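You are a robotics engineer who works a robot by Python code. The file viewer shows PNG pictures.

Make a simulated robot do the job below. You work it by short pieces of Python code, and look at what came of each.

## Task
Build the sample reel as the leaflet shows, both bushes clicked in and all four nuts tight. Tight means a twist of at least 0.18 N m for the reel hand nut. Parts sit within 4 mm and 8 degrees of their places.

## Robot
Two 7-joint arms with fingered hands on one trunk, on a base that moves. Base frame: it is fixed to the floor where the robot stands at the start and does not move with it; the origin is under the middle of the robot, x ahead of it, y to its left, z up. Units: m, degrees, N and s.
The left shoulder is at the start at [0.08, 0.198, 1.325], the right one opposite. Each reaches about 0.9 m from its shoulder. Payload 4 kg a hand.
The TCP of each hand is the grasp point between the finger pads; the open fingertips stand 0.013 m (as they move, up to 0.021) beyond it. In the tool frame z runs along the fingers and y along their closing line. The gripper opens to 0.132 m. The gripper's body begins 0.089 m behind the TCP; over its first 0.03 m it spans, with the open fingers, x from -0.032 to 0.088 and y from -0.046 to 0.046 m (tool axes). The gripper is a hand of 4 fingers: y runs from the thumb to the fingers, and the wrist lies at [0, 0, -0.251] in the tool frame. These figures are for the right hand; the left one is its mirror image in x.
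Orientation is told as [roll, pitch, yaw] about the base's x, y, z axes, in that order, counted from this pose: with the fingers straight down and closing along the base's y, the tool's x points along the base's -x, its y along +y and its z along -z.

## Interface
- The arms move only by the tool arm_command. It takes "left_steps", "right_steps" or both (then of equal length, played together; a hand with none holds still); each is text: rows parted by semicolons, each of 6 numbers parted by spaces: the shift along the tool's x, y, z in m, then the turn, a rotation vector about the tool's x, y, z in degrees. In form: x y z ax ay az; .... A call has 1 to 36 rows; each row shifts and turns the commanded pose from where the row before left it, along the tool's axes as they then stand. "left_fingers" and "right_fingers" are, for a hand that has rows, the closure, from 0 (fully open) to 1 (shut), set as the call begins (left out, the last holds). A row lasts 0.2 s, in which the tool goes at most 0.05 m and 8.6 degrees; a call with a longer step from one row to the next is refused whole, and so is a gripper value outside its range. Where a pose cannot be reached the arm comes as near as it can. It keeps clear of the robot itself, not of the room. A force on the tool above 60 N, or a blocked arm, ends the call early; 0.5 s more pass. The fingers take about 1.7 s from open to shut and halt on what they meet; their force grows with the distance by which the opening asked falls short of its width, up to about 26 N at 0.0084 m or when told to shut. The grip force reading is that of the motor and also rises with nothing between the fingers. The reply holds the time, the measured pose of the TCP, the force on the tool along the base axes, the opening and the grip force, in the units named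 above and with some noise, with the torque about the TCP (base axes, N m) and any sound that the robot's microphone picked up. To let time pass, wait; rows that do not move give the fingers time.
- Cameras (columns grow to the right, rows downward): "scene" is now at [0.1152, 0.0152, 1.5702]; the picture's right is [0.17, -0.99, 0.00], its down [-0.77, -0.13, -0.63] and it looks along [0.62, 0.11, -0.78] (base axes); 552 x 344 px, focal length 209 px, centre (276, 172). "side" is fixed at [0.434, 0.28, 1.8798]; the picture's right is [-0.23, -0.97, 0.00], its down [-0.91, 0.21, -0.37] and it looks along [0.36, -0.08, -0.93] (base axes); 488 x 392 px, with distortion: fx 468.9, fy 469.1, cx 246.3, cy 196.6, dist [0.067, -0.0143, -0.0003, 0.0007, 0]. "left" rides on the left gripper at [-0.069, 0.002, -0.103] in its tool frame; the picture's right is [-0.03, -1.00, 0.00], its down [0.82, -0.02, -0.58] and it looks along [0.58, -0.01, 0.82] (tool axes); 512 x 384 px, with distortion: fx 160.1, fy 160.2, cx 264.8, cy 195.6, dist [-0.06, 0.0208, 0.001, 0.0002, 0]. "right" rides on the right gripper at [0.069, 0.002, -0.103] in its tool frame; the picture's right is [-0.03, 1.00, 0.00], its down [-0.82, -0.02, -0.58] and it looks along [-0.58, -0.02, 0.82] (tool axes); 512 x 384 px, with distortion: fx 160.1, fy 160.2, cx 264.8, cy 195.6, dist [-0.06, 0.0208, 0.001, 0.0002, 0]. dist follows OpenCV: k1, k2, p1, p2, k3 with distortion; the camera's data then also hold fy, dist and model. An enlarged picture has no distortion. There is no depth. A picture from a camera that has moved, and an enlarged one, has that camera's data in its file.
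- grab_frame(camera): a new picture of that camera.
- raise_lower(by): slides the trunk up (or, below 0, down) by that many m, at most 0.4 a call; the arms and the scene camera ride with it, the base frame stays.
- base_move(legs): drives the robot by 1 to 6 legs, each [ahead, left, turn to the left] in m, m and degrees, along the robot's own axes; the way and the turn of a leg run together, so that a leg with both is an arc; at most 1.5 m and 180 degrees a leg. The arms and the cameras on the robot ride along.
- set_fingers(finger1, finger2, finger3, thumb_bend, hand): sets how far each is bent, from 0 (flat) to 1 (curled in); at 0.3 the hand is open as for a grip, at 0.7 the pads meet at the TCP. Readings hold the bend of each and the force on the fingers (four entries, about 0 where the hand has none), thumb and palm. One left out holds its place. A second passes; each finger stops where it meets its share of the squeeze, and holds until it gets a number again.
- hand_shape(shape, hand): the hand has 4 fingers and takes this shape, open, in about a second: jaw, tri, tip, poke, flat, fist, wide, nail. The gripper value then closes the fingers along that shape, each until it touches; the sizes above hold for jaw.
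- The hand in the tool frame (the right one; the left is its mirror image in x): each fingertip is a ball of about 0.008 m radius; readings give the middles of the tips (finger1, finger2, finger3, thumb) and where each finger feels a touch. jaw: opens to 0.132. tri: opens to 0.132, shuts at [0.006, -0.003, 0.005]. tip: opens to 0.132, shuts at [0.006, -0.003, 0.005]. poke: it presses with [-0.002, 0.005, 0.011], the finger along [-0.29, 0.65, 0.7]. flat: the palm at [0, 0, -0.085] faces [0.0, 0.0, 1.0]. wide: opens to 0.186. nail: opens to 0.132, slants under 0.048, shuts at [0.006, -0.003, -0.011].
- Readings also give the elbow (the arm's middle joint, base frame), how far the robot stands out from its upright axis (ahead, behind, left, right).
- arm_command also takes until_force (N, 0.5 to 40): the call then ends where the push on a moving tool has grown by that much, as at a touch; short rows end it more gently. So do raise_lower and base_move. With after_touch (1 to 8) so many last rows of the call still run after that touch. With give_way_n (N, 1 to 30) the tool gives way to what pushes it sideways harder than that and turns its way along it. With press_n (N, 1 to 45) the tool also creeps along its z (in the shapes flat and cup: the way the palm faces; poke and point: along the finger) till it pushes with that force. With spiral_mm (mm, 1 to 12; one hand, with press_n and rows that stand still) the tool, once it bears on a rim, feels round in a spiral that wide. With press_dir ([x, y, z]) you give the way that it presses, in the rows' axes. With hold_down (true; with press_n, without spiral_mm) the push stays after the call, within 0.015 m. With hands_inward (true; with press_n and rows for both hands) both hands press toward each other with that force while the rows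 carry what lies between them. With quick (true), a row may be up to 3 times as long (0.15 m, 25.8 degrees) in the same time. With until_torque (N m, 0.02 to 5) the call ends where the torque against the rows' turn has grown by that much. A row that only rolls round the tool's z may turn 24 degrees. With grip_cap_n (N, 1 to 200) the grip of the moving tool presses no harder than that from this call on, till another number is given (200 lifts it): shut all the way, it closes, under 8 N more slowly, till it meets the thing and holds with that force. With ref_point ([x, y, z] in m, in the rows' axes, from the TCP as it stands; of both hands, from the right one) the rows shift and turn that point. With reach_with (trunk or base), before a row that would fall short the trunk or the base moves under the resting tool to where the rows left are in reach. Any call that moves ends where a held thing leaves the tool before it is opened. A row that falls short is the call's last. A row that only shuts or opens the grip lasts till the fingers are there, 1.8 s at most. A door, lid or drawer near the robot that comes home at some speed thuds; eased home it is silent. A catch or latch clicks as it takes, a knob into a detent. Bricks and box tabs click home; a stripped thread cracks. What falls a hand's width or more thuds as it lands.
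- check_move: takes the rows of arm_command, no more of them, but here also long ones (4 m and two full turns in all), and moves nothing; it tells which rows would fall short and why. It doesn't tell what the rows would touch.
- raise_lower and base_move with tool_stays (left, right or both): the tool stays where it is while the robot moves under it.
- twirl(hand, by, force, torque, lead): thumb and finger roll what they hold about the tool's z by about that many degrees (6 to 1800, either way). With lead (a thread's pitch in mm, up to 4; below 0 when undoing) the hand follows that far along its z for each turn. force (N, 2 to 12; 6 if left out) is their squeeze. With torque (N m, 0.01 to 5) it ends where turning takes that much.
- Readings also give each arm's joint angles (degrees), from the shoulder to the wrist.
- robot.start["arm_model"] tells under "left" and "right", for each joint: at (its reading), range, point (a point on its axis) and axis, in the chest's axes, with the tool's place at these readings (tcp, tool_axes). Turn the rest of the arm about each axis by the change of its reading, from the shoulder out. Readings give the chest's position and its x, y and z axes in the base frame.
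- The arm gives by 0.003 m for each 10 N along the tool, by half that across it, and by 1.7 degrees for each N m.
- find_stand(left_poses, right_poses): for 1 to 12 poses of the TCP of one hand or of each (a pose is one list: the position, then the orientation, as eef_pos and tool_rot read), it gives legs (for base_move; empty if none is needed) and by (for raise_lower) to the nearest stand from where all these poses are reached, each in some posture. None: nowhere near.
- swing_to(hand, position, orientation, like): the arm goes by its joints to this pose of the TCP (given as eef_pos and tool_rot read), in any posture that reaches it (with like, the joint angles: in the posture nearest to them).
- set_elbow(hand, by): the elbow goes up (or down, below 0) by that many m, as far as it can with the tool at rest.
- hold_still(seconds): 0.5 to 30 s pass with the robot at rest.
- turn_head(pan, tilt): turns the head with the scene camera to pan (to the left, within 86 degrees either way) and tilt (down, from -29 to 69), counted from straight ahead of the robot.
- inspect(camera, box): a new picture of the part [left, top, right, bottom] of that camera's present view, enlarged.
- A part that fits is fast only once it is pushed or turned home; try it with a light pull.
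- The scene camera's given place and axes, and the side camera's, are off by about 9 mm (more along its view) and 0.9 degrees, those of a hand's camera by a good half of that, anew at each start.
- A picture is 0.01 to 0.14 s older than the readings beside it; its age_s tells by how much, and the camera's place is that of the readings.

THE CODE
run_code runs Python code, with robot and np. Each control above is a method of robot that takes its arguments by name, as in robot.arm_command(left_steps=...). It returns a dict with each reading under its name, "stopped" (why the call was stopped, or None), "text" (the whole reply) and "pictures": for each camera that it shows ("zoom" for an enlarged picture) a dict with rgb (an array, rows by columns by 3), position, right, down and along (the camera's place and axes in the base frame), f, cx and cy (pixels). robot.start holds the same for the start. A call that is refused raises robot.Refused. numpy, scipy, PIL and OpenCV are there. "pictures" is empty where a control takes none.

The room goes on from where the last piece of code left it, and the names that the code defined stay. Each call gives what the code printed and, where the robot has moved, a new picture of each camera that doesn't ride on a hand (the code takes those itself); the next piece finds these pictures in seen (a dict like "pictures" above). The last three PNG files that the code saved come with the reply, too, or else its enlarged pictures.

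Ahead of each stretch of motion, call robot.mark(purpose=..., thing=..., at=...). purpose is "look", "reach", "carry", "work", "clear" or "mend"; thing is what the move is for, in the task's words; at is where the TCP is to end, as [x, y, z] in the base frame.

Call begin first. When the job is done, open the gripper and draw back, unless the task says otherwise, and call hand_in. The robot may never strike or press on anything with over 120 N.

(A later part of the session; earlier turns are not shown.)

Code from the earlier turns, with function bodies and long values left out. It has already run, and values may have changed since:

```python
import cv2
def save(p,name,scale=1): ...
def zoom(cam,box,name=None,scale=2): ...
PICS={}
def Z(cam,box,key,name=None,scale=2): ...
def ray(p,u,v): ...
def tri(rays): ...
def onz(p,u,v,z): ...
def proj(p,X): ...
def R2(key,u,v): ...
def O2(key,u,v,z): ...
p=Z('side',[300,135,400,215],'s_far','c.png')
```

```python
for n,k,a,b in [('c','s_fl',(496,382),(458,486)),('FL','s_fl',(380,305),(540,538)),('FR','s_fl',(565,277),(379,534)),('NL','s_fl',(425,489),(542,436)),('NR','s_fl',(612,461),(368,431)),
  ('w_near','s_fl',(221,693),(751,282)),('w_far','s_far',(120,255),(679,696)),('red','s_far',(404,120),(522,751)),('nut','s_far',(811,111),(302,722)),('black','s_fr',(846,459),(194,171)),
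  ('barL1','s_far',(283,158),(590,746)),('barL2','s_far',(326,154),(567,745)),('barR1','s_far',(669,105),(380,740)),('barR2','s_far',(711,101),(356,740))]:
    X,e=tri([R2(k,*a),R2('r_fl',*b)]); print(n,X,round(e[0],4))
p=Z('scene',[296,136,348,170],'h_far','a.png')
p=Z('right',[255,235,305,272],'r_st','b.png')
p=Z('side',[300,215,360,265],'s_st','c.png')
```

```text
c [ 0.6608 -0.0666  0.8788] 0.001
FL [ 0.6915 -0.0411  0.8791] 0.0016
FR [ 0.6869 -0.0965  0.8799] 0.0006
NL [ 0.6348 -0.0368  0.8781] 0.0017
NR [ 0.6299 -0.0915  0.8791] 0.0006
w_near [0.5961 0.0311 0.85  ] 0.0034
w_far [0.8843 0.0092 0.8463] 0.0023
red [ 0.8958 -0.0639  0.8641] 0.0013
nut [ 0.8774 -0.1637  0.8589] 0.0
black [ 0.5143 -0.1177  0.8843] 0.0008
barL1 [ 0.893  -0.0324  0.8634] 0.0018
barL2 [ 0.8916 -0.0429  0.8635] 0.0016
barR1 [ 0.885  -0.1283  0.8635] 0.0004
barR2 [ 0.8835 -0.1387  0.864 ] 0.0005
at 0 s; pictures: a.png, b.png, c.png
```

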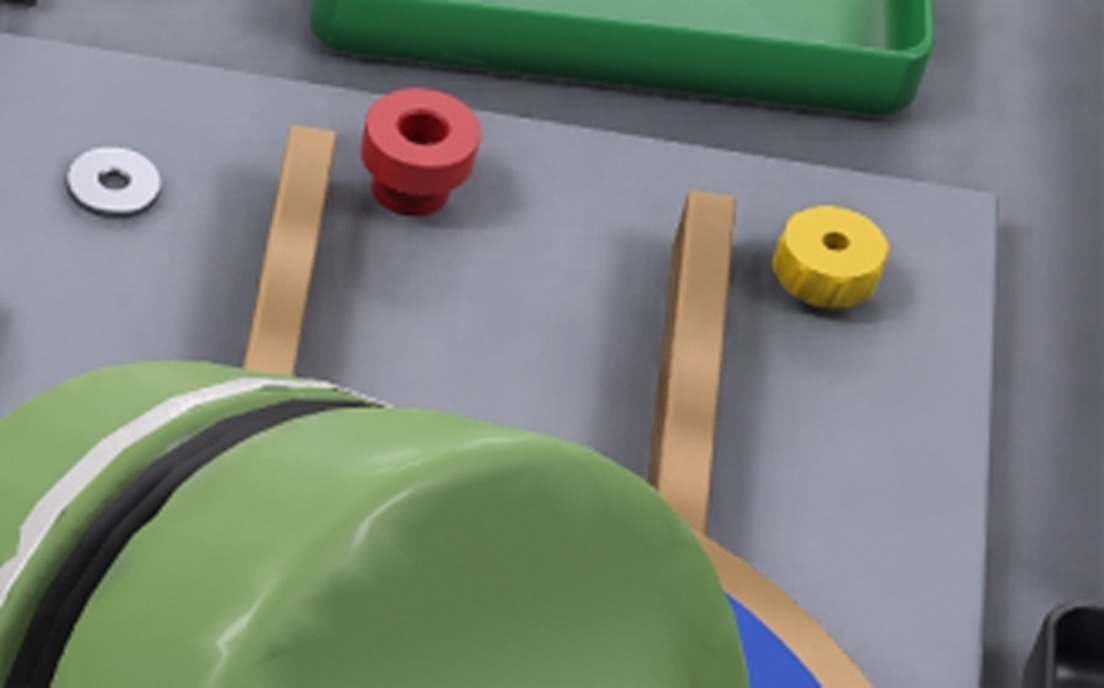

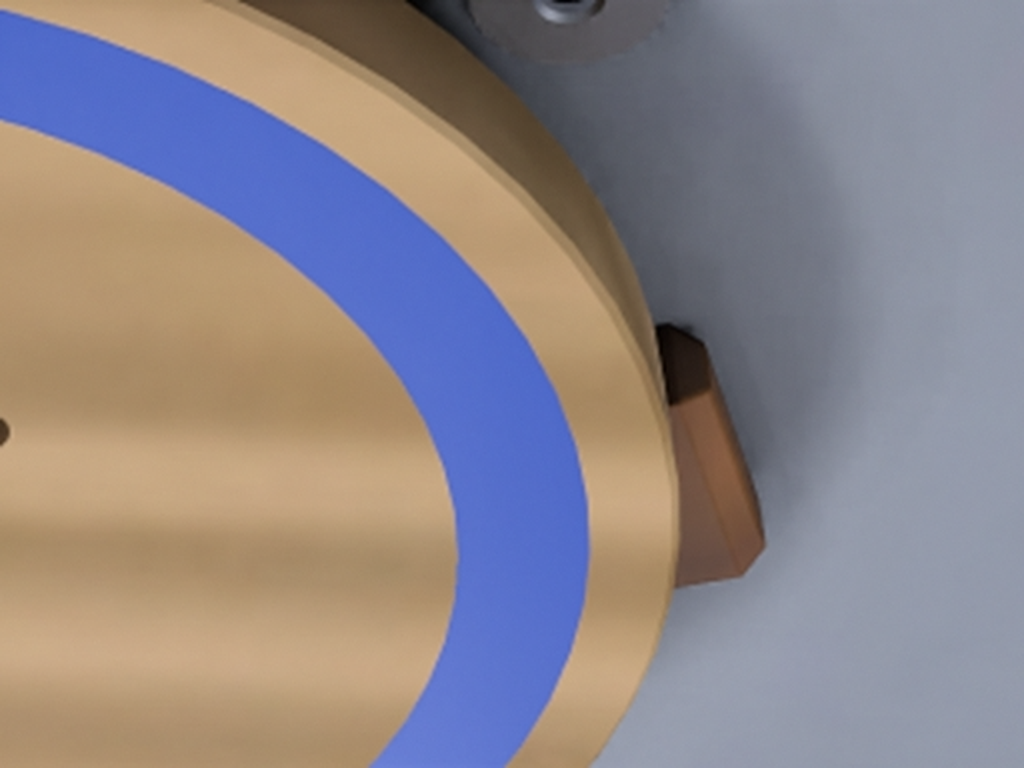

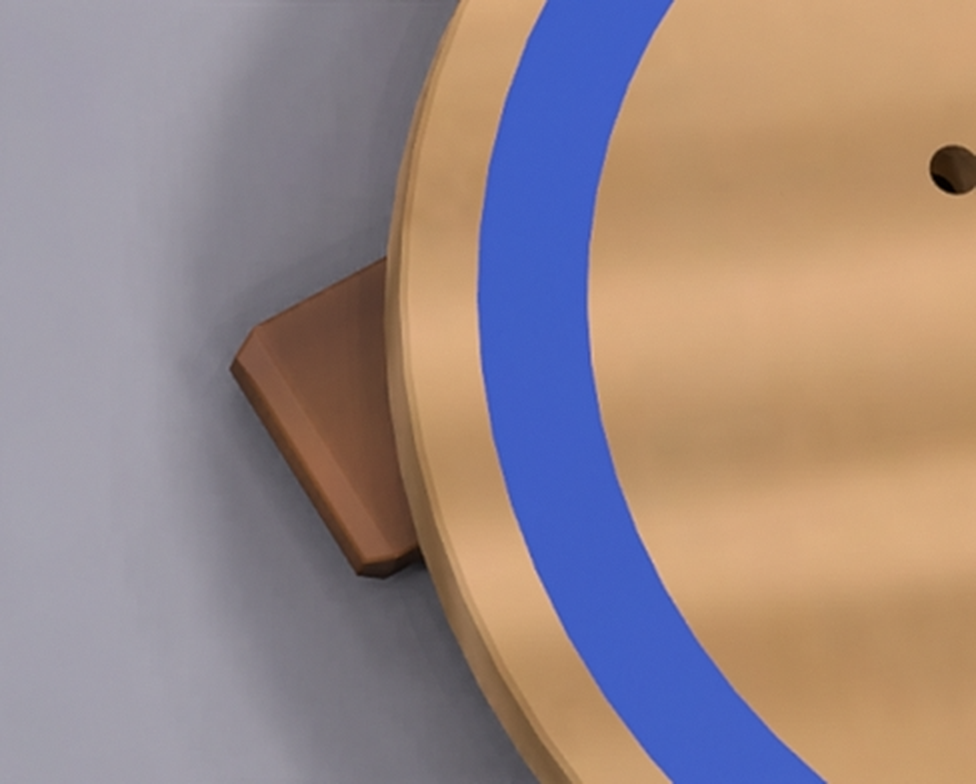

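```python
import time
p=Z('side',[95,155,177,221],'s_1','a.png')
p=Z('side',[165,145,250,228],'s_2','b.png')
p=Z('side',[238,140,322,208],'s_3','c.png')
```

```text
at 0 s; pictures: a.png, b.png, c.png
```

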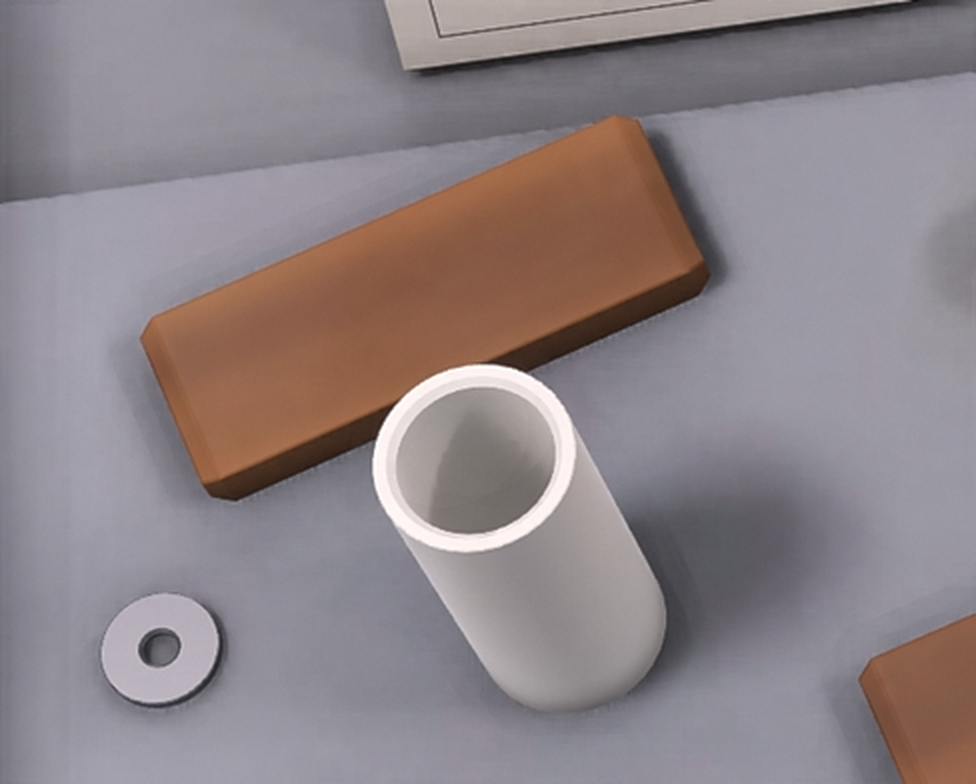

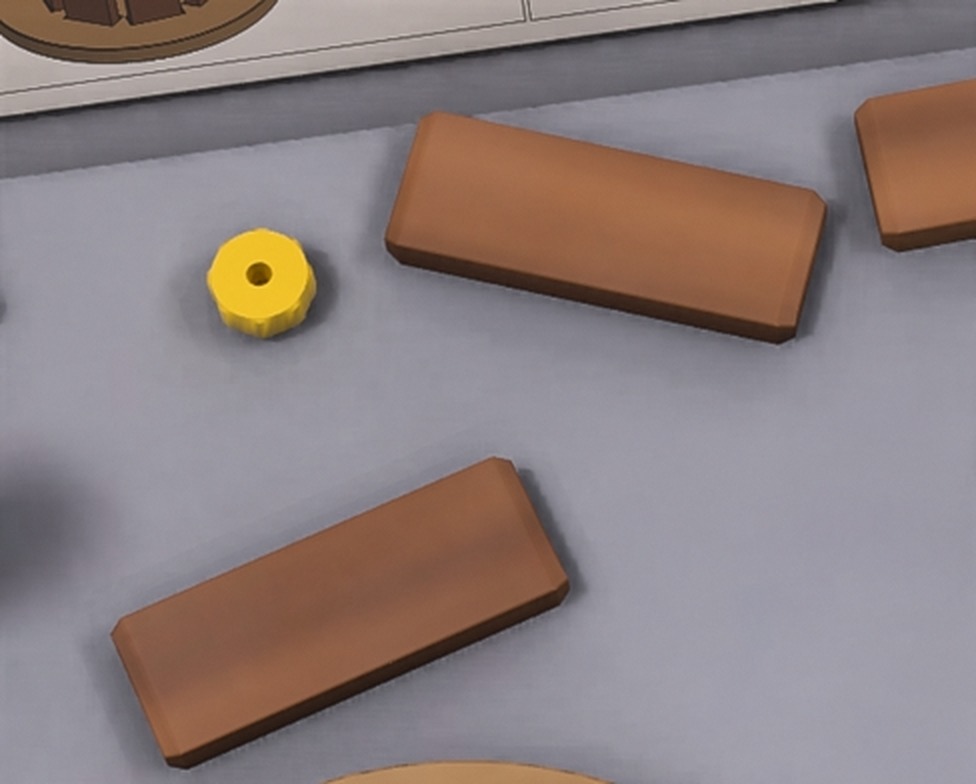

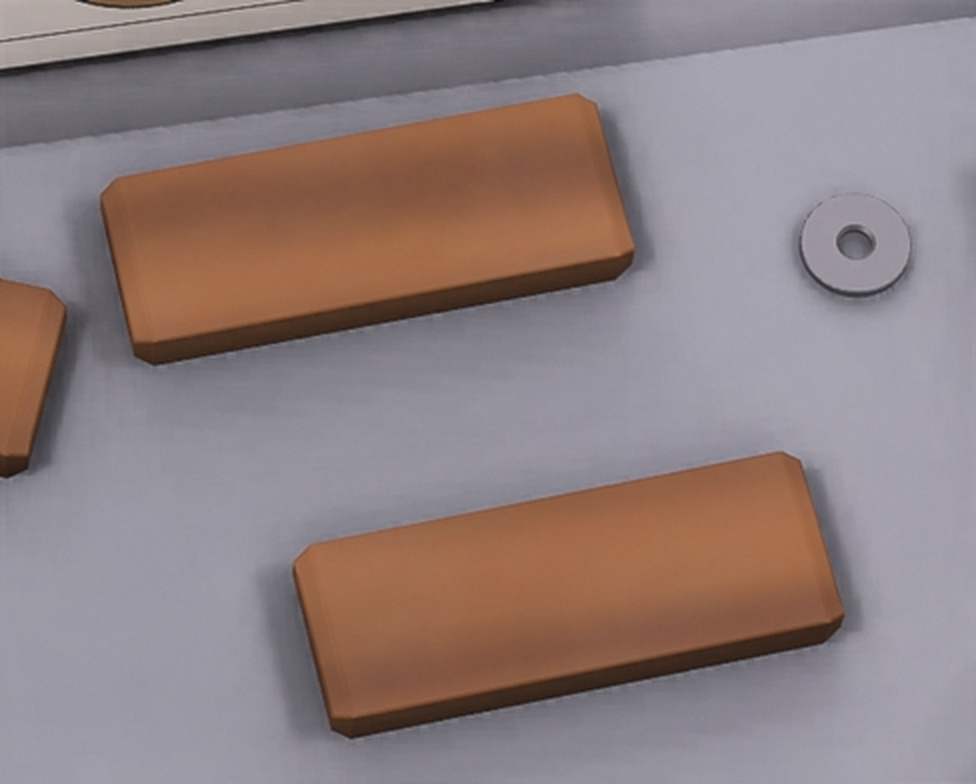

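```python
p=Z('scene',[196,116,256,158],'h_1','a.png')
p=Z('scene',[243,122,310,164],'h_2','b.png')
p=Z('side',[90,222,175,350],'s_4','c.png')
```

```text
at 0 s; pictures: a.png, b.png, c.png
```

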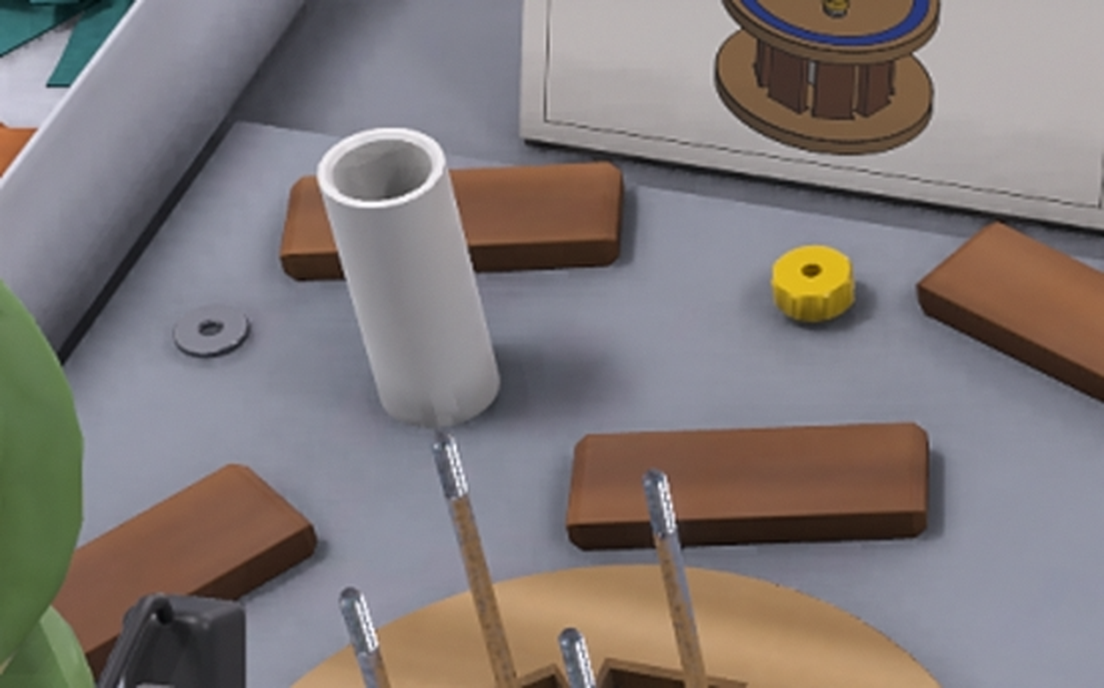

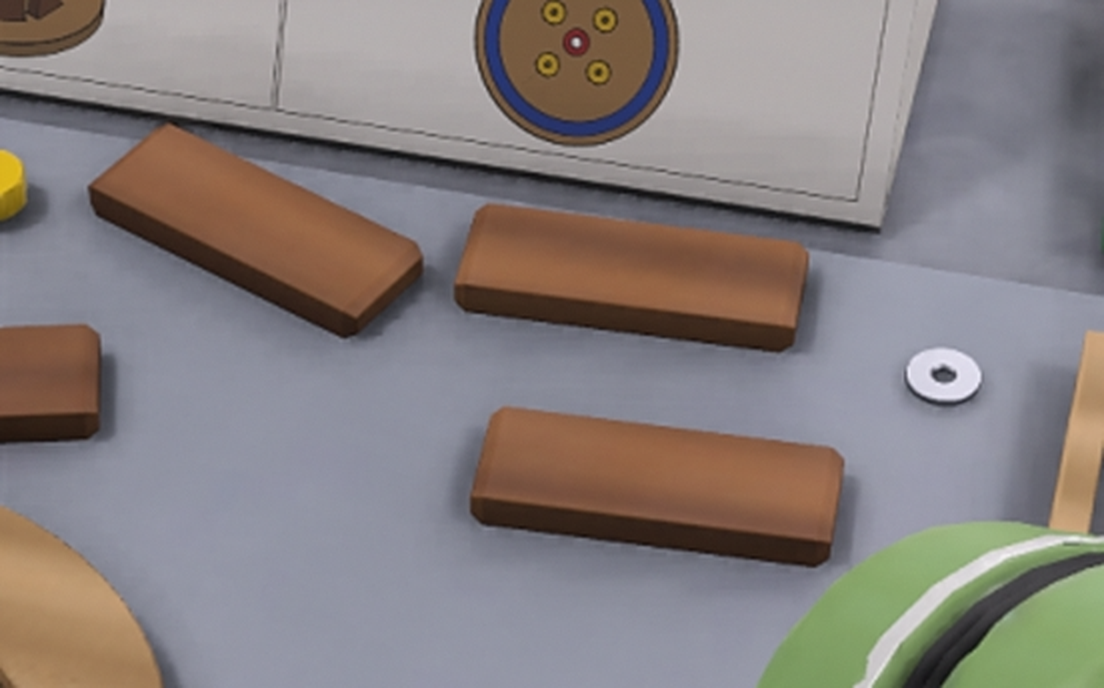

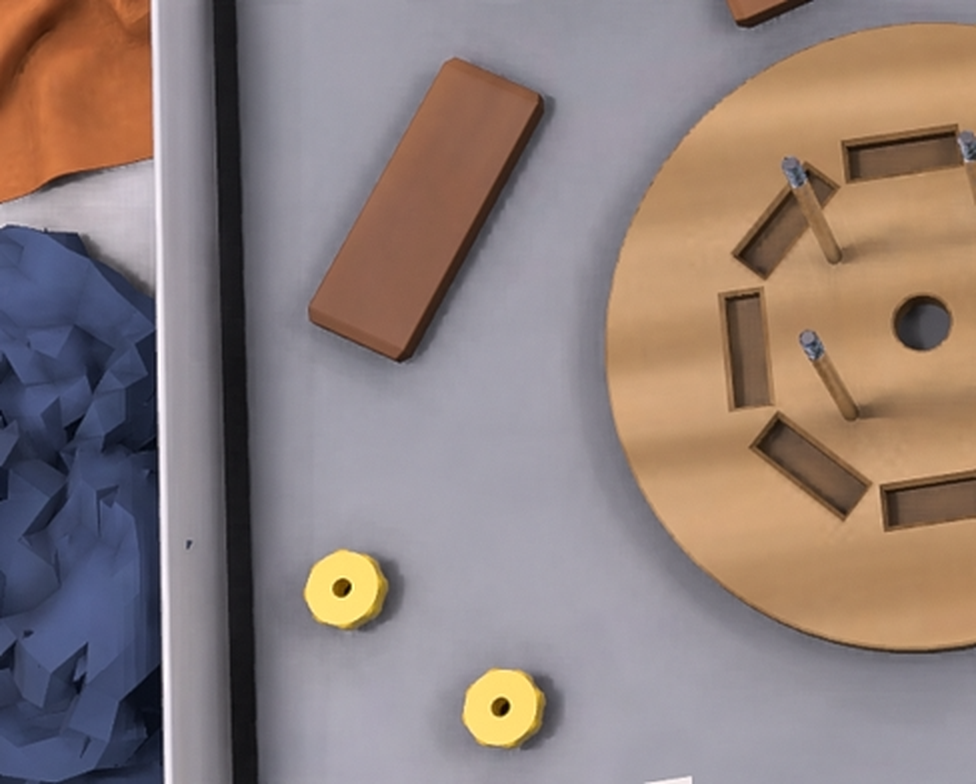

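```python
from scipy.spatial.transform import Rotation as Rot
from scipy.optimize import least_squares
CAL={c:np.zeros(6) for c in ('side','scene','left','right')}
def cam_pose(p,cal=None):
    c=(cal or CAL)[p['cam']]
    R0=np.array([p['right'],p['down'],p['along']],float).T
    U,_,Vt=np.linalg.svd(R0); R0=U@Vt
    return np.array(p['position'],float)+R0@c[3:], R0@Rot.from_rotvec(c[:3]).as_matrix()
def proj(p,X,cal=None):
    o,R=cam_pose(p,cal); d=(np.array(X,float)-o)@R
    x=d[...,0]/d[...,2]; y=d[...,1]/d[...,2]
    if 'dist' in p:
        k1,k2,p1,p2,k3=p['dist']; r2=x*x+y*y; g=1+k1*r2+k2*r2*r2
        x,y=x*g+2*p1*x*y+p2*(r2+2*x*x), y*g+p1*(r2+2*y*y)+2*p2*x*y
    return np.stack([p['cx']+p['f']*x,p['cy']+p.get('fy',p['f'])*y],-1)
def ray(p,u,v):
    o,R=cam_pose(p)
    x=(u-p['cx'])/p['f']; y=(v-p['cy'])/p.get('fy',p['f'])
    if 'dist' in p:
        x,y=cv2.undistortPoints(np.array([[[u,v]]],float),np.array([[p['f'],0,p['cx']],[0,p['fy'],p['cy']],[0,0,1]]),np.array(p['dist'],float))[0,0]
    d=R@np.array([x,y,1.]); return o,d/np.linalg.norm(d)
OBS={
'hole':[('s_base',482,431),('h_base',525,414)],
'At':[('s_base',227,124),('h_base',418,98)],'Bt':[('s_base',568,74),('h_base',580,128)],'Ct':[('s_base',610,407),('h_base',515,248)],'Dt':[('s_base',261,460),('h_base',347,217)],
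'Ab':[('s_base',313,305),('h_base',482,342)],'Bb':[('s_base',616,258),('h_base',628,368)],'Cb':[('s_base',655,561),('h_base',573,487)],'Db':[('s_base',345,608),('h_base',422,457)],
'tube':[('s_1',475,458),('h_1',382,167)],'w1':[('s_1',160,648),('h_1',211,328)],'n1':[('s_2',259,273),('h_1',812,270)],
'w2':[('s_3',855,241),('s_far',120,255),('h_2',943,373),('h_far',114,179),('r_fl',679,696)],
'w4':[('s_fl',221,693),('r_fl',751,282)],
'red':[('s_far',404,120),('h_far',423,126),('r_fl',522,751)],'n2':[('s_far',811,111),('h_far',835,241),('r_fl',302,722)],
'bL1':[('s_far',283,158),('h_far',291,126),('r_fl',590,746)],'bL2':[('s_far',326,154),('h_far',335,131),('r_fl',567,745)],
'bR1':[('s_far',669,105),('h_far',689,191),('r_fl',380,740)],'bR2':[('s_far',711,101),('h_far',735,197),('r_fl',356,740)],
'fc':[('s_fl',496,382),('r_fl',458,486)],'FL':[('s_fl',380,305),('r_fl',540,538)],'FR':[('s_fl',565,277),('r_fl',379,534)],'NL':[('s_fl',425,489),('r_fl',542,436)],'NR':[('s_fl',612,461),('r_fl',368,431)],
'black':[('s_fr',846,459),('r_fl',194,171)],
's4a':[('s_3',121,178),('h_2',486,205)],'s4b':[('s_3',578,93),('h_2',797,241)],'s4c':[('s_3',620,256),('h_2',783,329)],'s4d':[('s_3',150,344),('h_2',466,286)],
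's5a':[('s_3',310,545),('h_2',501,408)],'s5b':[('s_3',783,451),('h_2',835,447)],'s5c':[('s_3',828,620),('h_2',819,543)],'s5d':[('s_3',346,718),('h_2',482,499)],
'sl1':[('s_base',847,262),('h_base',681,302)][:0],
}
OBS.pop('sl1')
SAMEZ=[['w1','w2','w4'],['n1','n2'],['At','Bt','Ct','Dt'],['Ab','Bb','Cb','Db','hole'],['s4a','s4b','s4c','s4d','s5a','s5b','s5c','s5d'],['bL1','bL2','bR1','bR2']]
VERT=[('At','Ab'),('Bt','Bb'),('Ct','Cb'),('Dt','Db')]
PT={}
def BA(extra=None,verbose=True):
    names=list(OBS); cams=list(CAL)
    x0=np.concatenate([CAL[c] for c in cams]+[PT[n] if n in PT else tri([R2(*o) for o in OBS[n]])[0] for n in names])
    def unp(x): return {c:x[6*i:6*i+6] for i,c in enumerate(cams)},{n:x[24+3*i:27+3*i] for i,n in enumerate(names)}
    def res(x):
        cal,P=unp(x); r=[]
        for n in names:
            for k,u,v in OBS[n]: r+=list((proj(PICS[k],P[n],cal)*2-(u,v))/2.0)
        for c in cams:
            s=1 if c in('side','scene') else .55
            r+=list(cal[c][:3]/(np.radians(.55)*s))+list(cal[c][3:]/(np.array([.005,.005,.008])*s))
        for g in SAMEZ:
            m=np.mean([P[n][2] for n in g]); r+=[(P[n][2]-m)/.0003 for n in g]
        for a,b in VERT: r+=list((P[a][:2]-P[b][:2])/.0005)
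        if extra: r+=list(extra(cal,P))
        return np.array(r)
    s=least_squares(res,x0,loss='soft_l1',x_scale=1e-3); cal,P=unp(s.x)
    CAL.update(cal); PT.update(P)
    if verbose:
        for c in cams: print(c,np.degrees(cal[c][:3]),cal[c][3:]*1e3)
        for n in names: print(n,P[n],[np.round(proj(PICS[k],P[n])*2-(u,v),1).tolist() for k,u,v in OBS[n]])
BA()
```

```text
side [ 0.7835 -0.3529 -0.1934] [ 2.9005 -0.2478  3.7393]
scene [0.269  1.011  0.2763] [-4.0558 -1.4275 -9.442 ]
left [-0.  0.  0.] [ 0.  0. -0.]
right [ 0.1229  0.0293 -0.1487] [-0.124  -0.0686  1.4415]
hole [0.6852 0.3221 0.8488] [[-0.4, 0.7], [1.6, -1.3]]
At [0.716  0.3485 0.9712] [[0.3, 0.0], [-0.8, 0.6]]
Bt [0.7119 0.2911 0.9711] [[0.2, -0.1], [-1.0, -1.1]]
Ct [0.6546 0.2954 0.9712] [[0.1, 0.5], [-0.1, -0.1]]
Dt [0.6587 0.3527 0.9712] [[0.1, 0.1], [-0.2, 0.5]]
Ab [0.7159 0.3485 0.8488] [[-0.3, -0.2], [0.6, -0.3]]
Bb [0.712  0.2912 0.8489] [[-0.1, 0.3], [0.9, 0.4]]
Cb [0.6545 0.2954 0.8488] [[-0.1, -0.5], [0.3, 0.0]]
Db [0.6586 0.3527 0.8488] [[-0.2, -0.6], [-0.1, 0.7]]
tube [0.8782 0.4321 0.9205] [[0.3, -0.3], [-0.6, 0.2]]
w1 [0.891  0.513  0.8347] [[0.0, 0.1], [-0.0, -0.3]]
n1 [0.9378 0.324  0.8467] [[0.2, 0.0], [-0.3, -0.2]]
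w2 [0.9076 0.0084 0.8347] [[0.2, 0.7], [-0.4, -1.2], [-0.3, 1.0], [-0.0, -0.3], [-0.4, 0.2]]
w4 [0.614  0.0302 0.8347] [[-0.2, 0.2], [-0.3, 0.2]]
red [ 0.9194 -0.0664  0.8533] [[-0.1, -0.3], [0.1, 0.7], [0.1, 0.6]]
n2 [ 0.902  -0.1695  0.8467] [[-0.0, -0.3], [-0.0, 0.4], [0.0, 0.1]]
bL1 [ 0.916  -0.034   0.8521] [[-0.5, 1.1], [1.1, -1.6], [0.3, -0.9]]
bL2 [ 0.9151 -0.0449  0.8522] [[-0.5, -0.4], [0.5, 0.7], [0.2, -0.4]]
bR1 [ 0.9088 -0.1328  0.8521] [[-0.3, 1.2], [0.5, -1.3], [-0.2, 0.3]]
bR2 [ 0.9079 -0.1438  0.8521] [[0.7, -0.4], [-0.6, 0.2], [0.1, -0.2]]
fc [ 0.681  -0.0707  0.8649] [[-0.3, 0.1], [-0.4, 0.1]]
FL [ 0.7116 -0.044   0.8665] [[0.2, -0.1], [0.3, -0.1]]
FR [ 0.7077 -0.1014  0.8665] [[0.2, -0.0], [0.2, -0.0]]
NL [ 0.6543 -0.0399  0.8639] [[0.0, -0.0], [0.1, -0.0]]
NR [ 0.6502 -0.097   0.864 ] [[0.5, -0.1], [0.5, -0.1]]
black [ 0.5334 -0.1274  0.8629] [[-0.4, 0.1], [-0.4, 0.0]]
s4a [0.9536 0.1598 0.8426] [[-1.4, 0.4], [4.9, 0.2]]
s4b [0.9518 0.0592 0.8427] [[-1.3, -0.4], [1.8, 2.4]]
s4c [0.9118 0.06   0.8425] [[0.6, 0.4], [-0.6, -1.4]]
s4d [0.914  0.162  0.8426] [[1.1, -0.5], [-2.4, 0.0]]
s5a [0.8614 0.1404 0.8426] [[-1.3, 0.3], [2.8, 0.3]]
s5b [0.8604 0.0384 0.8426] [[0.2, -1.1], [-0.8, 2.4]]
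s5c [0.8211 0.0394 0.8425] [[1.3, 0.2], [-1.7, -1.3]]
s5d [0.8221 0.1417 0.8425] [[1.6, -0.2], [-3.6, -0.7]]
at 0 s; pictures: none, as the robot has not moved
```

```python
p=Z('scene',[258,185,318,245],'h_rh','a.png')
p=Z('scene',[185,155,245,215],'h_lh','b.png')
p=Z('side',[370,325,488,392],'s_rh','c.png')
```

```text
at 0 s; pictures: a.png, b.png, c.png
```

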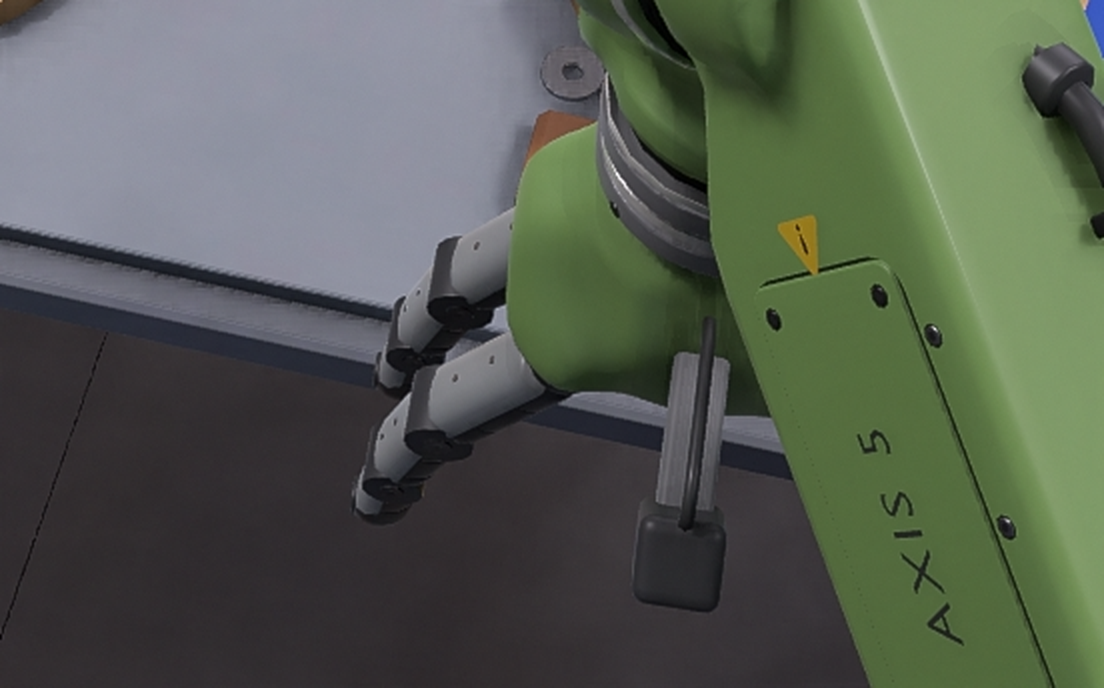

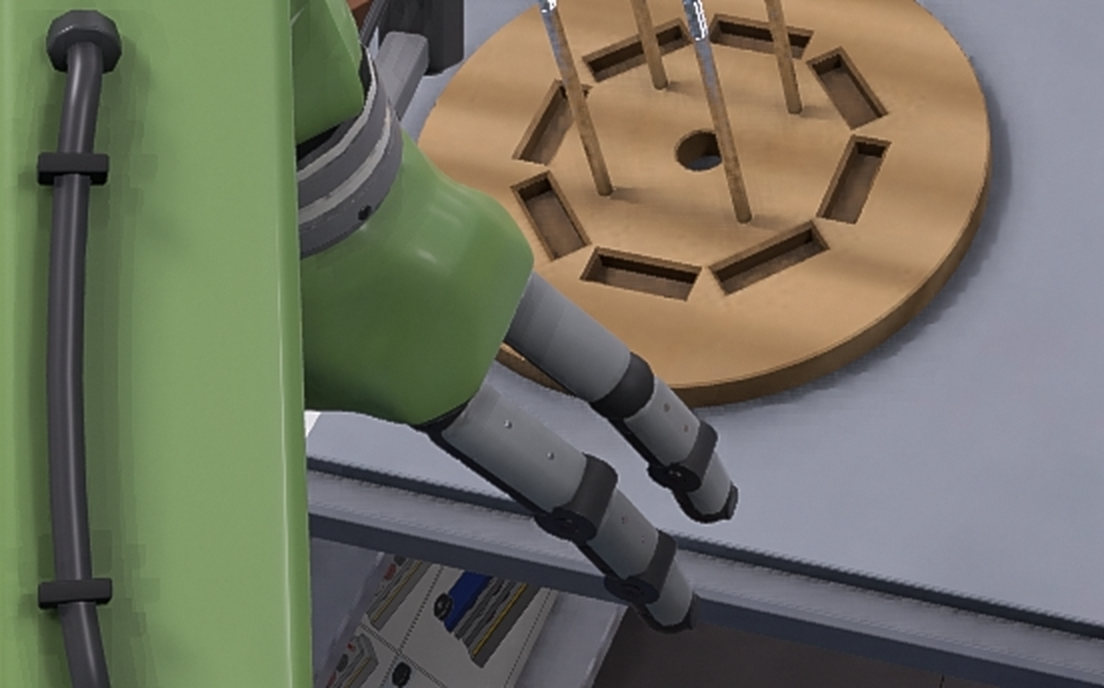

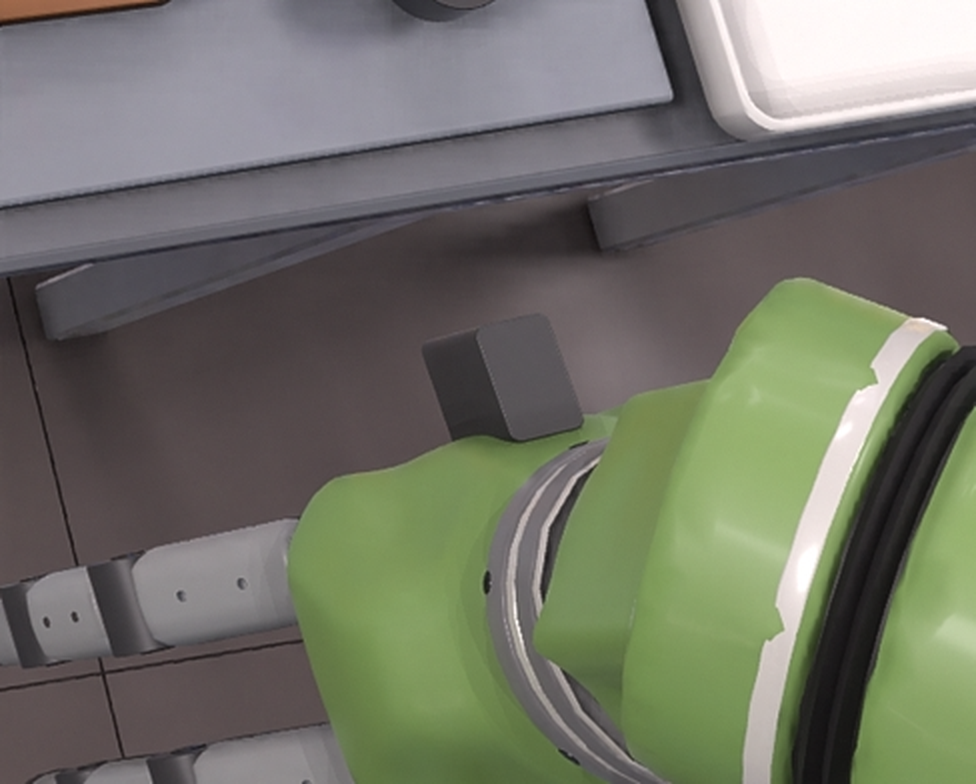

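```python
zf=PT['hole'][2]; C=PT['hole'][:2]
slots_o=[[(327,80),(551,47),(561,130),(335,163)],[(627,66),(807,196),(755,263),None],[(761,276),(848,262),(880,488),(792,501)],[(791,512),(860,565),(717,756),(646,703)],
 [(203,602),(386,745),None,(148,671)],[(88,375),(175,362),(198,591),(109,604)],[(257,119),(324,170),(179,350),(111,299)]]
for s in slots_o:
    P=[O2('s_base',*q,zf)[:2]-C if q else None for q in s]
    if all(q is not None for q in P):
        c=np.mean(P,0); print('centre',c*1e3,np.linalg.norm(c)*1e3,np.degrees(np.arctan2(c[1],c[0])),[round(np.linalg.norm(P[i]-P[(i+1)%4])*1e3,1) for i in range(4)])
for n in 'ABCD':
    d=PT[n+'b'][:2]-C; print(n,np.linalg.norm(d),np.degrees(np.arctan2(d[1],d[0])))
def dist(k,a,b,z): return np.linalg.norm(O2(k,*a,z)-O2(k,*b,z))*1e3
print('slot inner',dist('s_base',(773,283),(839,272),zf-.002),dist('s_base',(337,92),(546,61),zf-.002))
print('hole',dist('s_base',(423,431),(542,431),zf),dist('s_base',(429,431),(536,431),zf-.001))
print('rod',dist('s_base',(301,305),(328,305),zf))
print('tube',dist('s_1',(373,458),(577,458),.9205),dist('s_1',(396,458),(556,458),.9185))
print('washer',dist('s_1',(101,648),(220,648),.8347),dist('s_1',(141,648),(179,648),.8347))
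print('nut',dist('s_2',(207,280),(317,280),.842),dist('s_2',(246,273),(272,273),.8467))
print('black',dist('s_fr',(846,404),(846,515),.8629),dist('s_fr',(846,433),(846,485),.8629))
print('red',dist('s_far',(345,120),(463,120),.8533))
print('stave',dist('s_3',(310,545),(346,718),.8426),dist('s_3',(312,640),(826,540),.840))
print('flange',dist('s_fl',(490,28),(500,765),.865), O2('s_fl',490,28,.870),O2('s_fl',500,765,.860),O2('s_fl',120,382,.865),O2('s_fl',877,400,.865))
print('S8',O2('s_st',257,325,.8426),O2('s_st',385,259,.8426),O2('s_st',388,555,.8426),O2('s_st',412,544,.8426),O2('s_st',240,358,.8406),O2('s_st',364,563,.8406))
print('S7',[O2('s_fr',*q,.8426) for q in [(168,404),(189,552),(567,506),(553,398)]])
print('S1',[O2('s_1',*q,.8426) for q in [(158,317),(615,115),(697,262),(228,479)]])
print('S2',[O2('s_2',*q,.8426) for q in [(125,618),(495,457),(559,582),(183,752)]])
print('S3',[O2('s_2',*q,.8426) for q in [(436,112),(815,190),(781,326),(400,245)]])
print('S6',[O2('s_4',*q,.8426) for q in [(448,65),(541,108),(406,349),(311,306)]])
print('n3',O2('s_4',342,587,.8467),'n4',O2('s_4',501,707,.8467),'w3',O2('s_far',290,601,.8347))
print('base rim',O2('s_4',607,340,zf),np.linalg.norm(O2('s_4',607,340,zf)[:2]-C))
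```

```text
centre [63.4689 -4.7215] 63.64424867775188 -4.2544083891611395 [np.float64(43.0), np.float64(16.6), np.float64(43.1), np.float64(16.5)]
centre [ -4.5672 -63.4287] 63.59289360715205 -94.11846445715317 [np.float64(16.5), np.float64(43.3), np.float64(16.4), np.float64(43.1)]
centre [-47.8598 -41.7289] 63.49694384131612 -138.91485652804496 [np.float64(16.2), np.float64(43.3), np.float64(16.3), np.float64(43.7)]
centre [ 4.6599 63.1182] 63.28993888134518 85.77762082969934 [np.float64(16.3), np.float64(43.4), np.float64(16.4), np.float64(43.3)]
centre [48.1358 41.4109] 63.49737996258535 40.70514113323935 [np.float64(16.6), np.float64(43.1), np.float64(16.5), np.float64(43.4)]
A 0.04051454194021523 40.67807833694006
B 0.04090164640728944 -48.95476108521558
C 0.04066836031599015 -139.01991721388563
D 0.04054097762821216 130.8993179990476
slot inner 12.581425155748034 40.17880213699603
hole 22.14597931268888 19.932149244325995
rod 5.06983396844166
tube 37.942232673640746 29.820824638342216
washer 23.799797436647804 7.59994177435273
nut 28.30914489932759 6.665283305055435
black 28.971800435457716 13.573383957658377
red 29.550758946330248
stave 39.31450079011383 109.86902259454982
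flange 231.72086227066575 [ 0.7897 -0.1042  0.87  ] [ 0.5717 -0.0364  0.86  ] [0.706  0.0393 0.865 ] [ 0.6503 -0.1801  0.865 ]
S8 [0.7179 0.0555 0.8426] [0.7235 0.0343 0.8426] [0.6802 0.0465 0.8426] [0.681  0.0427 0.8426] [0.7142 0.0588 0.8406] [0.6803 0.0498 0.8406]
S7 [array([0.5891, 0.0352, 0.8426]), array([0.5506, 0.0412, 0.8426]), array([ 0.54  , -0.0595,  0.8426]), array([ 0.5679, -0.0653,  0.8426])]
S1 [array([0.9595, 0.5036, 0.8426]), array([0.984 , 0.4065, 0.8426]), array([0.9472, 0.3949, 0.8426]), array([0.9207, 0.4938, 0.8426])]
S2 [array([0.8537, 0.373 , 0.8426]), array([0.8759, 0.2748, 0.8426]), array([0.8391, 0.2656, 0.8426]), array([0.8158, 0.3647, 0.8426])]
S3 [array([0.9752, 0.2712, 0.8426]), array([0.931 , 0.1796, 0.8426]), array([0.8953, 0.1965, 0.8426]), array([0.9395, 0.2874, 0.8426])]
S6 [array([0.822 , 0.4771, 0.8426]), array([0.7976, 0.4455, 0.8426]), array([0.7184, 0.5055, 0.8426]), array([0.7418, 0.5373, 0.8426])]
n3 [0.6388 0.5365 0.8467] n4 [0.5865 0.4878 0.8467] w3 [ 0.8071 -0.0064  0.8347]
base rim [0.7039 0.4333 0.8488] 0.11284565879071239
at 0 s; pictures: none, as the robot has not moved
```

```python
p=Z('side',[0,0,488,392],'s_all','a.png')
p=Z('scene',[90,55,400,290],'h_all','b.png')
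p=Z('right',[120,40,480,260],'r_all','c.png')
AM=robot.start['arm_model']
R0=np.diag([-1.,1,-1])
def rpy2R(a): return Rot.from_euler('xyz',a,degrees=True).as_matrix()@R0
def R2rpy(R): return Rot.from_matrix(R@R0).as_euler('xyz',degrees=True)
def rod(a,t):
    K=np.array([[0,-a[2],a[1]],[a[2],0,-a[0]],[-a[1],a[0],0]]); return np.eye(3)+np.sin(t)*K+(1-np.cos(t))*K@K
MD={}
for h in AM:
    m=AM[h]; ax=np.array(m['axis']); ax/=np.linalg.norm(ax,axis=1)[:,None]
    T=np.array(m['tool_axes']).T; U,_,Vt=np.linalg.svd(T)
    MD[h]=dict(at=np.array(m['at']),rng=np.array(m['range']),pt=np.array(m['point']),ax=ax,tcp=np.array(m['tcp']),R=U@Vt)
def fk(h,q,jac=False):
    m=MD[h]; R=np.eye(3); t=np.zeros(3); P=[];A=[]
    for i in range(7):
        P.append(R@m['pt'][i]+t); A.append(R@m['ax'][i])
        Ri=rod(m['ax'][i],np.radians(q[i]-m['at'][i])); t=t+R@(m['pt'][i]-Ri@m['pt'][i]); R=R@Ri
    p=R@m['tcp']+t; Rt=R@m['R']
    if jac:
        P=np.array(P);A=np.array(A); return p,Rt,np.vstack([np.cross(A,p-P).T,A.T]),P
    return p,Rt
def ik(h,p,R,q0,chest=(0,0,1.3235,0),it=60):
    Rc=rod([0,0,1],np.radians(chest[3])); p=Rc.T@(np.array(p)-chest[:3]); R=Rc.T@R
    m=MD[h]; q=np.array(q0,float); lo=m['rng'][:,0]+2; hi=m['rng'][:,1]-2
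    for k in range(it):
        pp,RR,J,P=fk(h,q,True)
        e=np.r_[p-pp,.25*Rot.from_matrix(R@RR.T).as_rotvec()]
        if np.linalg.norm(e)<2e-4: return q,True
        J=J.copy(); J[3:]*=.25
        for _ in range(3):
            dq=np.degrees(J.T@np.linalg.solve(J@J.T+1e-4*np.eye(6),e))
            bad=((q<=lo+1e-6)&(dq<0))|((q>=hi-1e-6)&(dq>0))
            if not bad.any(): break
            J[:,bad]=0
        dq*=min(1,25/np.abs(dq).max()); q=np.clip(q+dq,lo,hi)
    return q,False
print(fk('left',MD['left']['at']))
```

```text
(array([ 0.4297,  0.305 , -0.3362]), array([[-1.    ,  0.0002,  0.0027],
       [ 0.0002,  1.    ,  0.0013],
       [-0.0027,  0.0014, -1.    ]]))
at 0 s; pictures: a.png, b.png, c.png
```

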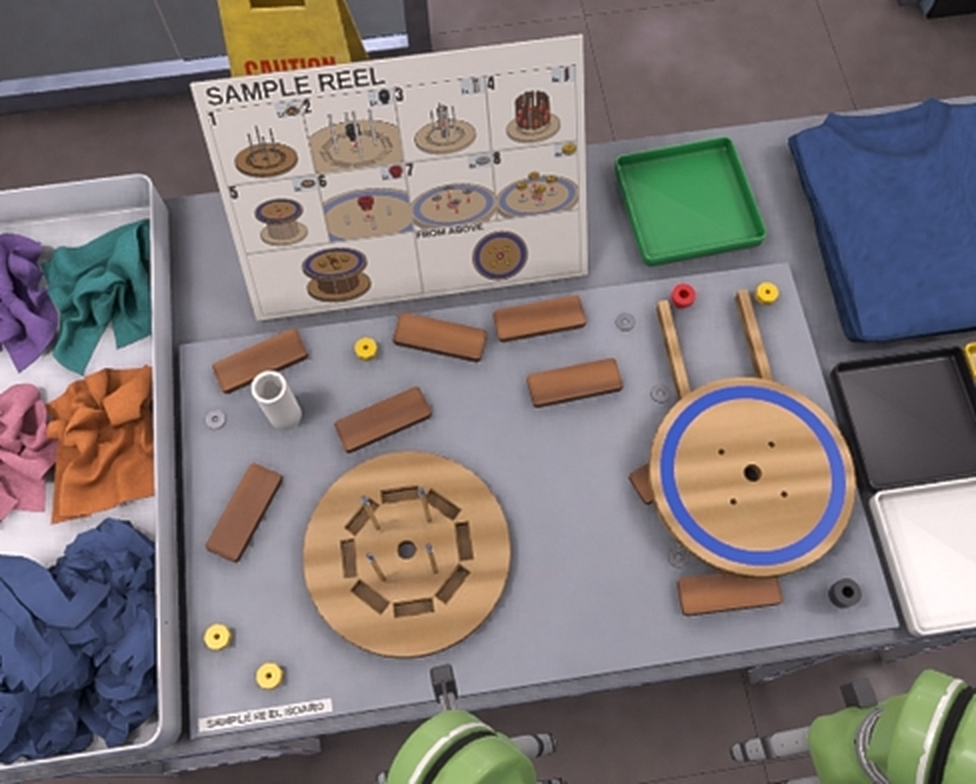

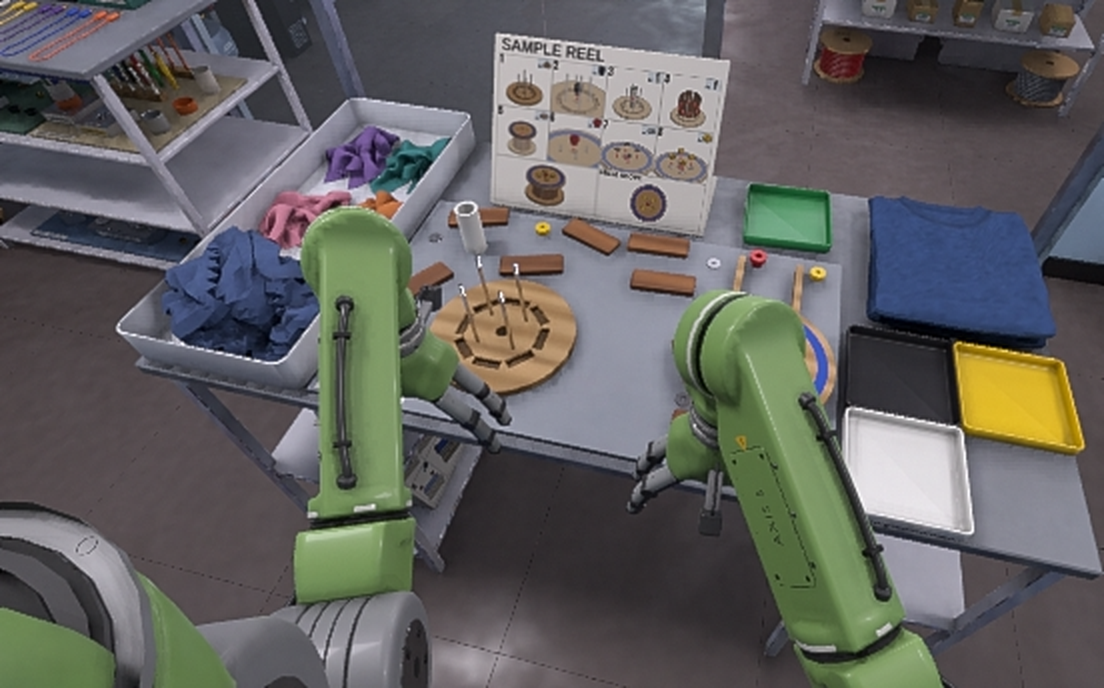

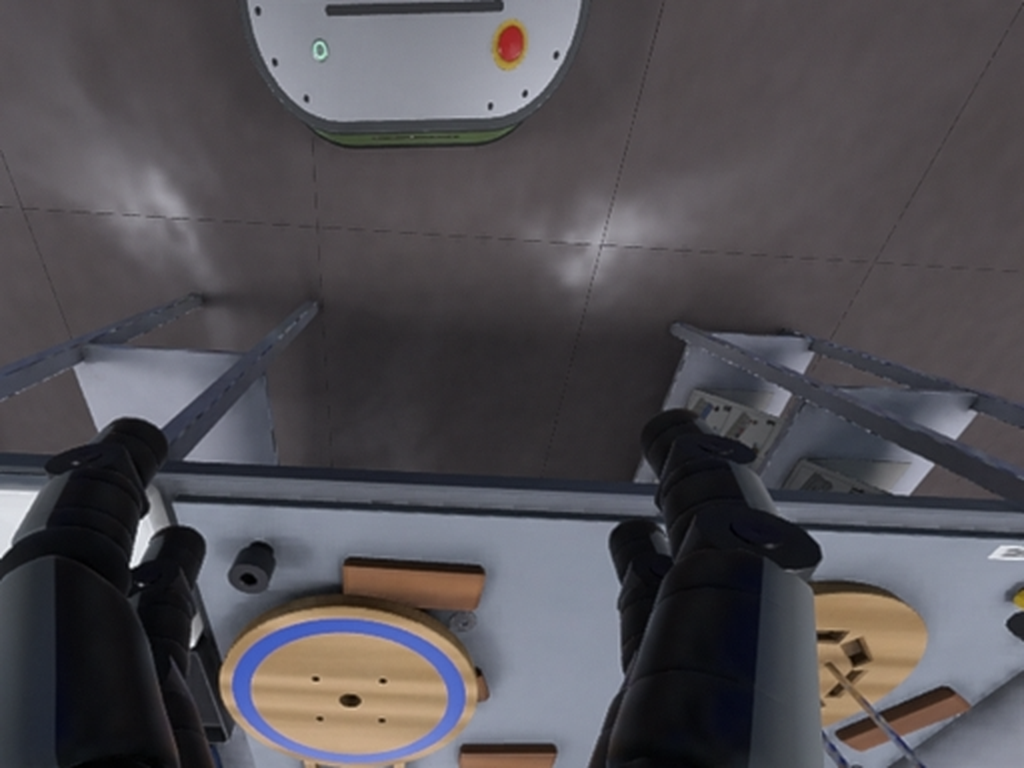

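```python
for n,a,b in [('leafTL',(191,84),(496,33)),('leafTR',(583,35),(730,60)),('leafBL',(257,319),(491,203)),('leafBR',(588,275),(705,236)),('binFar',(148,177),(470,114)),('binNear',(158,742),(285,360))]:
    print(n,*tri([R2('s_all',*a),R2('h_all',*b)]))
print('board',[O2('s_all',*q,.832) for q in [(181,346),(789,264),(899,628),(191,738)]])
print('table edge',[O2('s_all',*q,.826) for q in [(300,742),(700,675)]])
print('bin rim',[O2('s_all',*q,.93) for q in [(158,300),(163,600)]])
print('legs',O2('r_all',314,305,0),O2('r_all',678,328,0),O2('h_all',438,568,0),O2('h_all',770,655,0))
print('base front',O2('r_all',415,130,.25),O2('r_all',245,0,.25),O2('r_all',590,0,.25),O2('r_all',415,145,.1))
print('white tray',[O2('s_all',*q,.85) for q in [(872,490),(915,632)]])
```

```text
leafTL [1.1605 0.4392 1.0842] [np.float64(0.00013497239379088734), np.float64(0.0001349723937908752)]
leafTR [1.1289 0.0254 1.0873] [np.float64(0.00033700568324110625), np.float64(0.000337005683241404)]
leafBL [1.0164 0.4505 0.8234] [np.float64(0.0006623772863983734), np.float64(0.0006623772863982628)]
leafBR [0.9849 0.0325 0.8259] [np.float64(0.0019284132595706945), np.float64(0.001928413259570661)]
binFar [1.2047 0.5443 0.8927] [np.float64(0.0008970553239803714), np.float64(0.0008970553239802842)]
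binNear [0.5438 0.5873 0.8971] [np.float64(0.004551085327949797), np.float64(0.0045510853279498225)]
board [array([0.9961, 0.5435, 0.832 ]), array([ 0.9396, -0.2147,  0.832 ]), array([ 0.487 , -0.1795,  0.832 ]), array([0.5441, 0.5779, 0.832 ])]
table edge [array([0.5157, 0.4692, 0.826 ]), array([0.488 , 0.0431, 0.826 ])]
bin rim [array([1.0065, 0.5381, 0.93  ]), array([0.6689, 0.5635, 0.93  ])]
legs [ 0.5002 -0.2352  0.    ] [0.5681 0.6094 0.    ] [0.5641 0.6007 0.    ] [ 0.4937 -0.2423  0.    ]
base front [ 0.231  -0.0011  0.25  ] [ 0.1002 -0.2167  0.25  ] [0.1099 0.2259 0.25  ] [ 0.2346 -0.0005  0.1   ]
white tray [array([ 0.6353, -0.1995,  0.85  ]), array([ 0.4785, -0.1865,  0.85  ])]
at 0 s; pictures: none, as the robot has not moved
```

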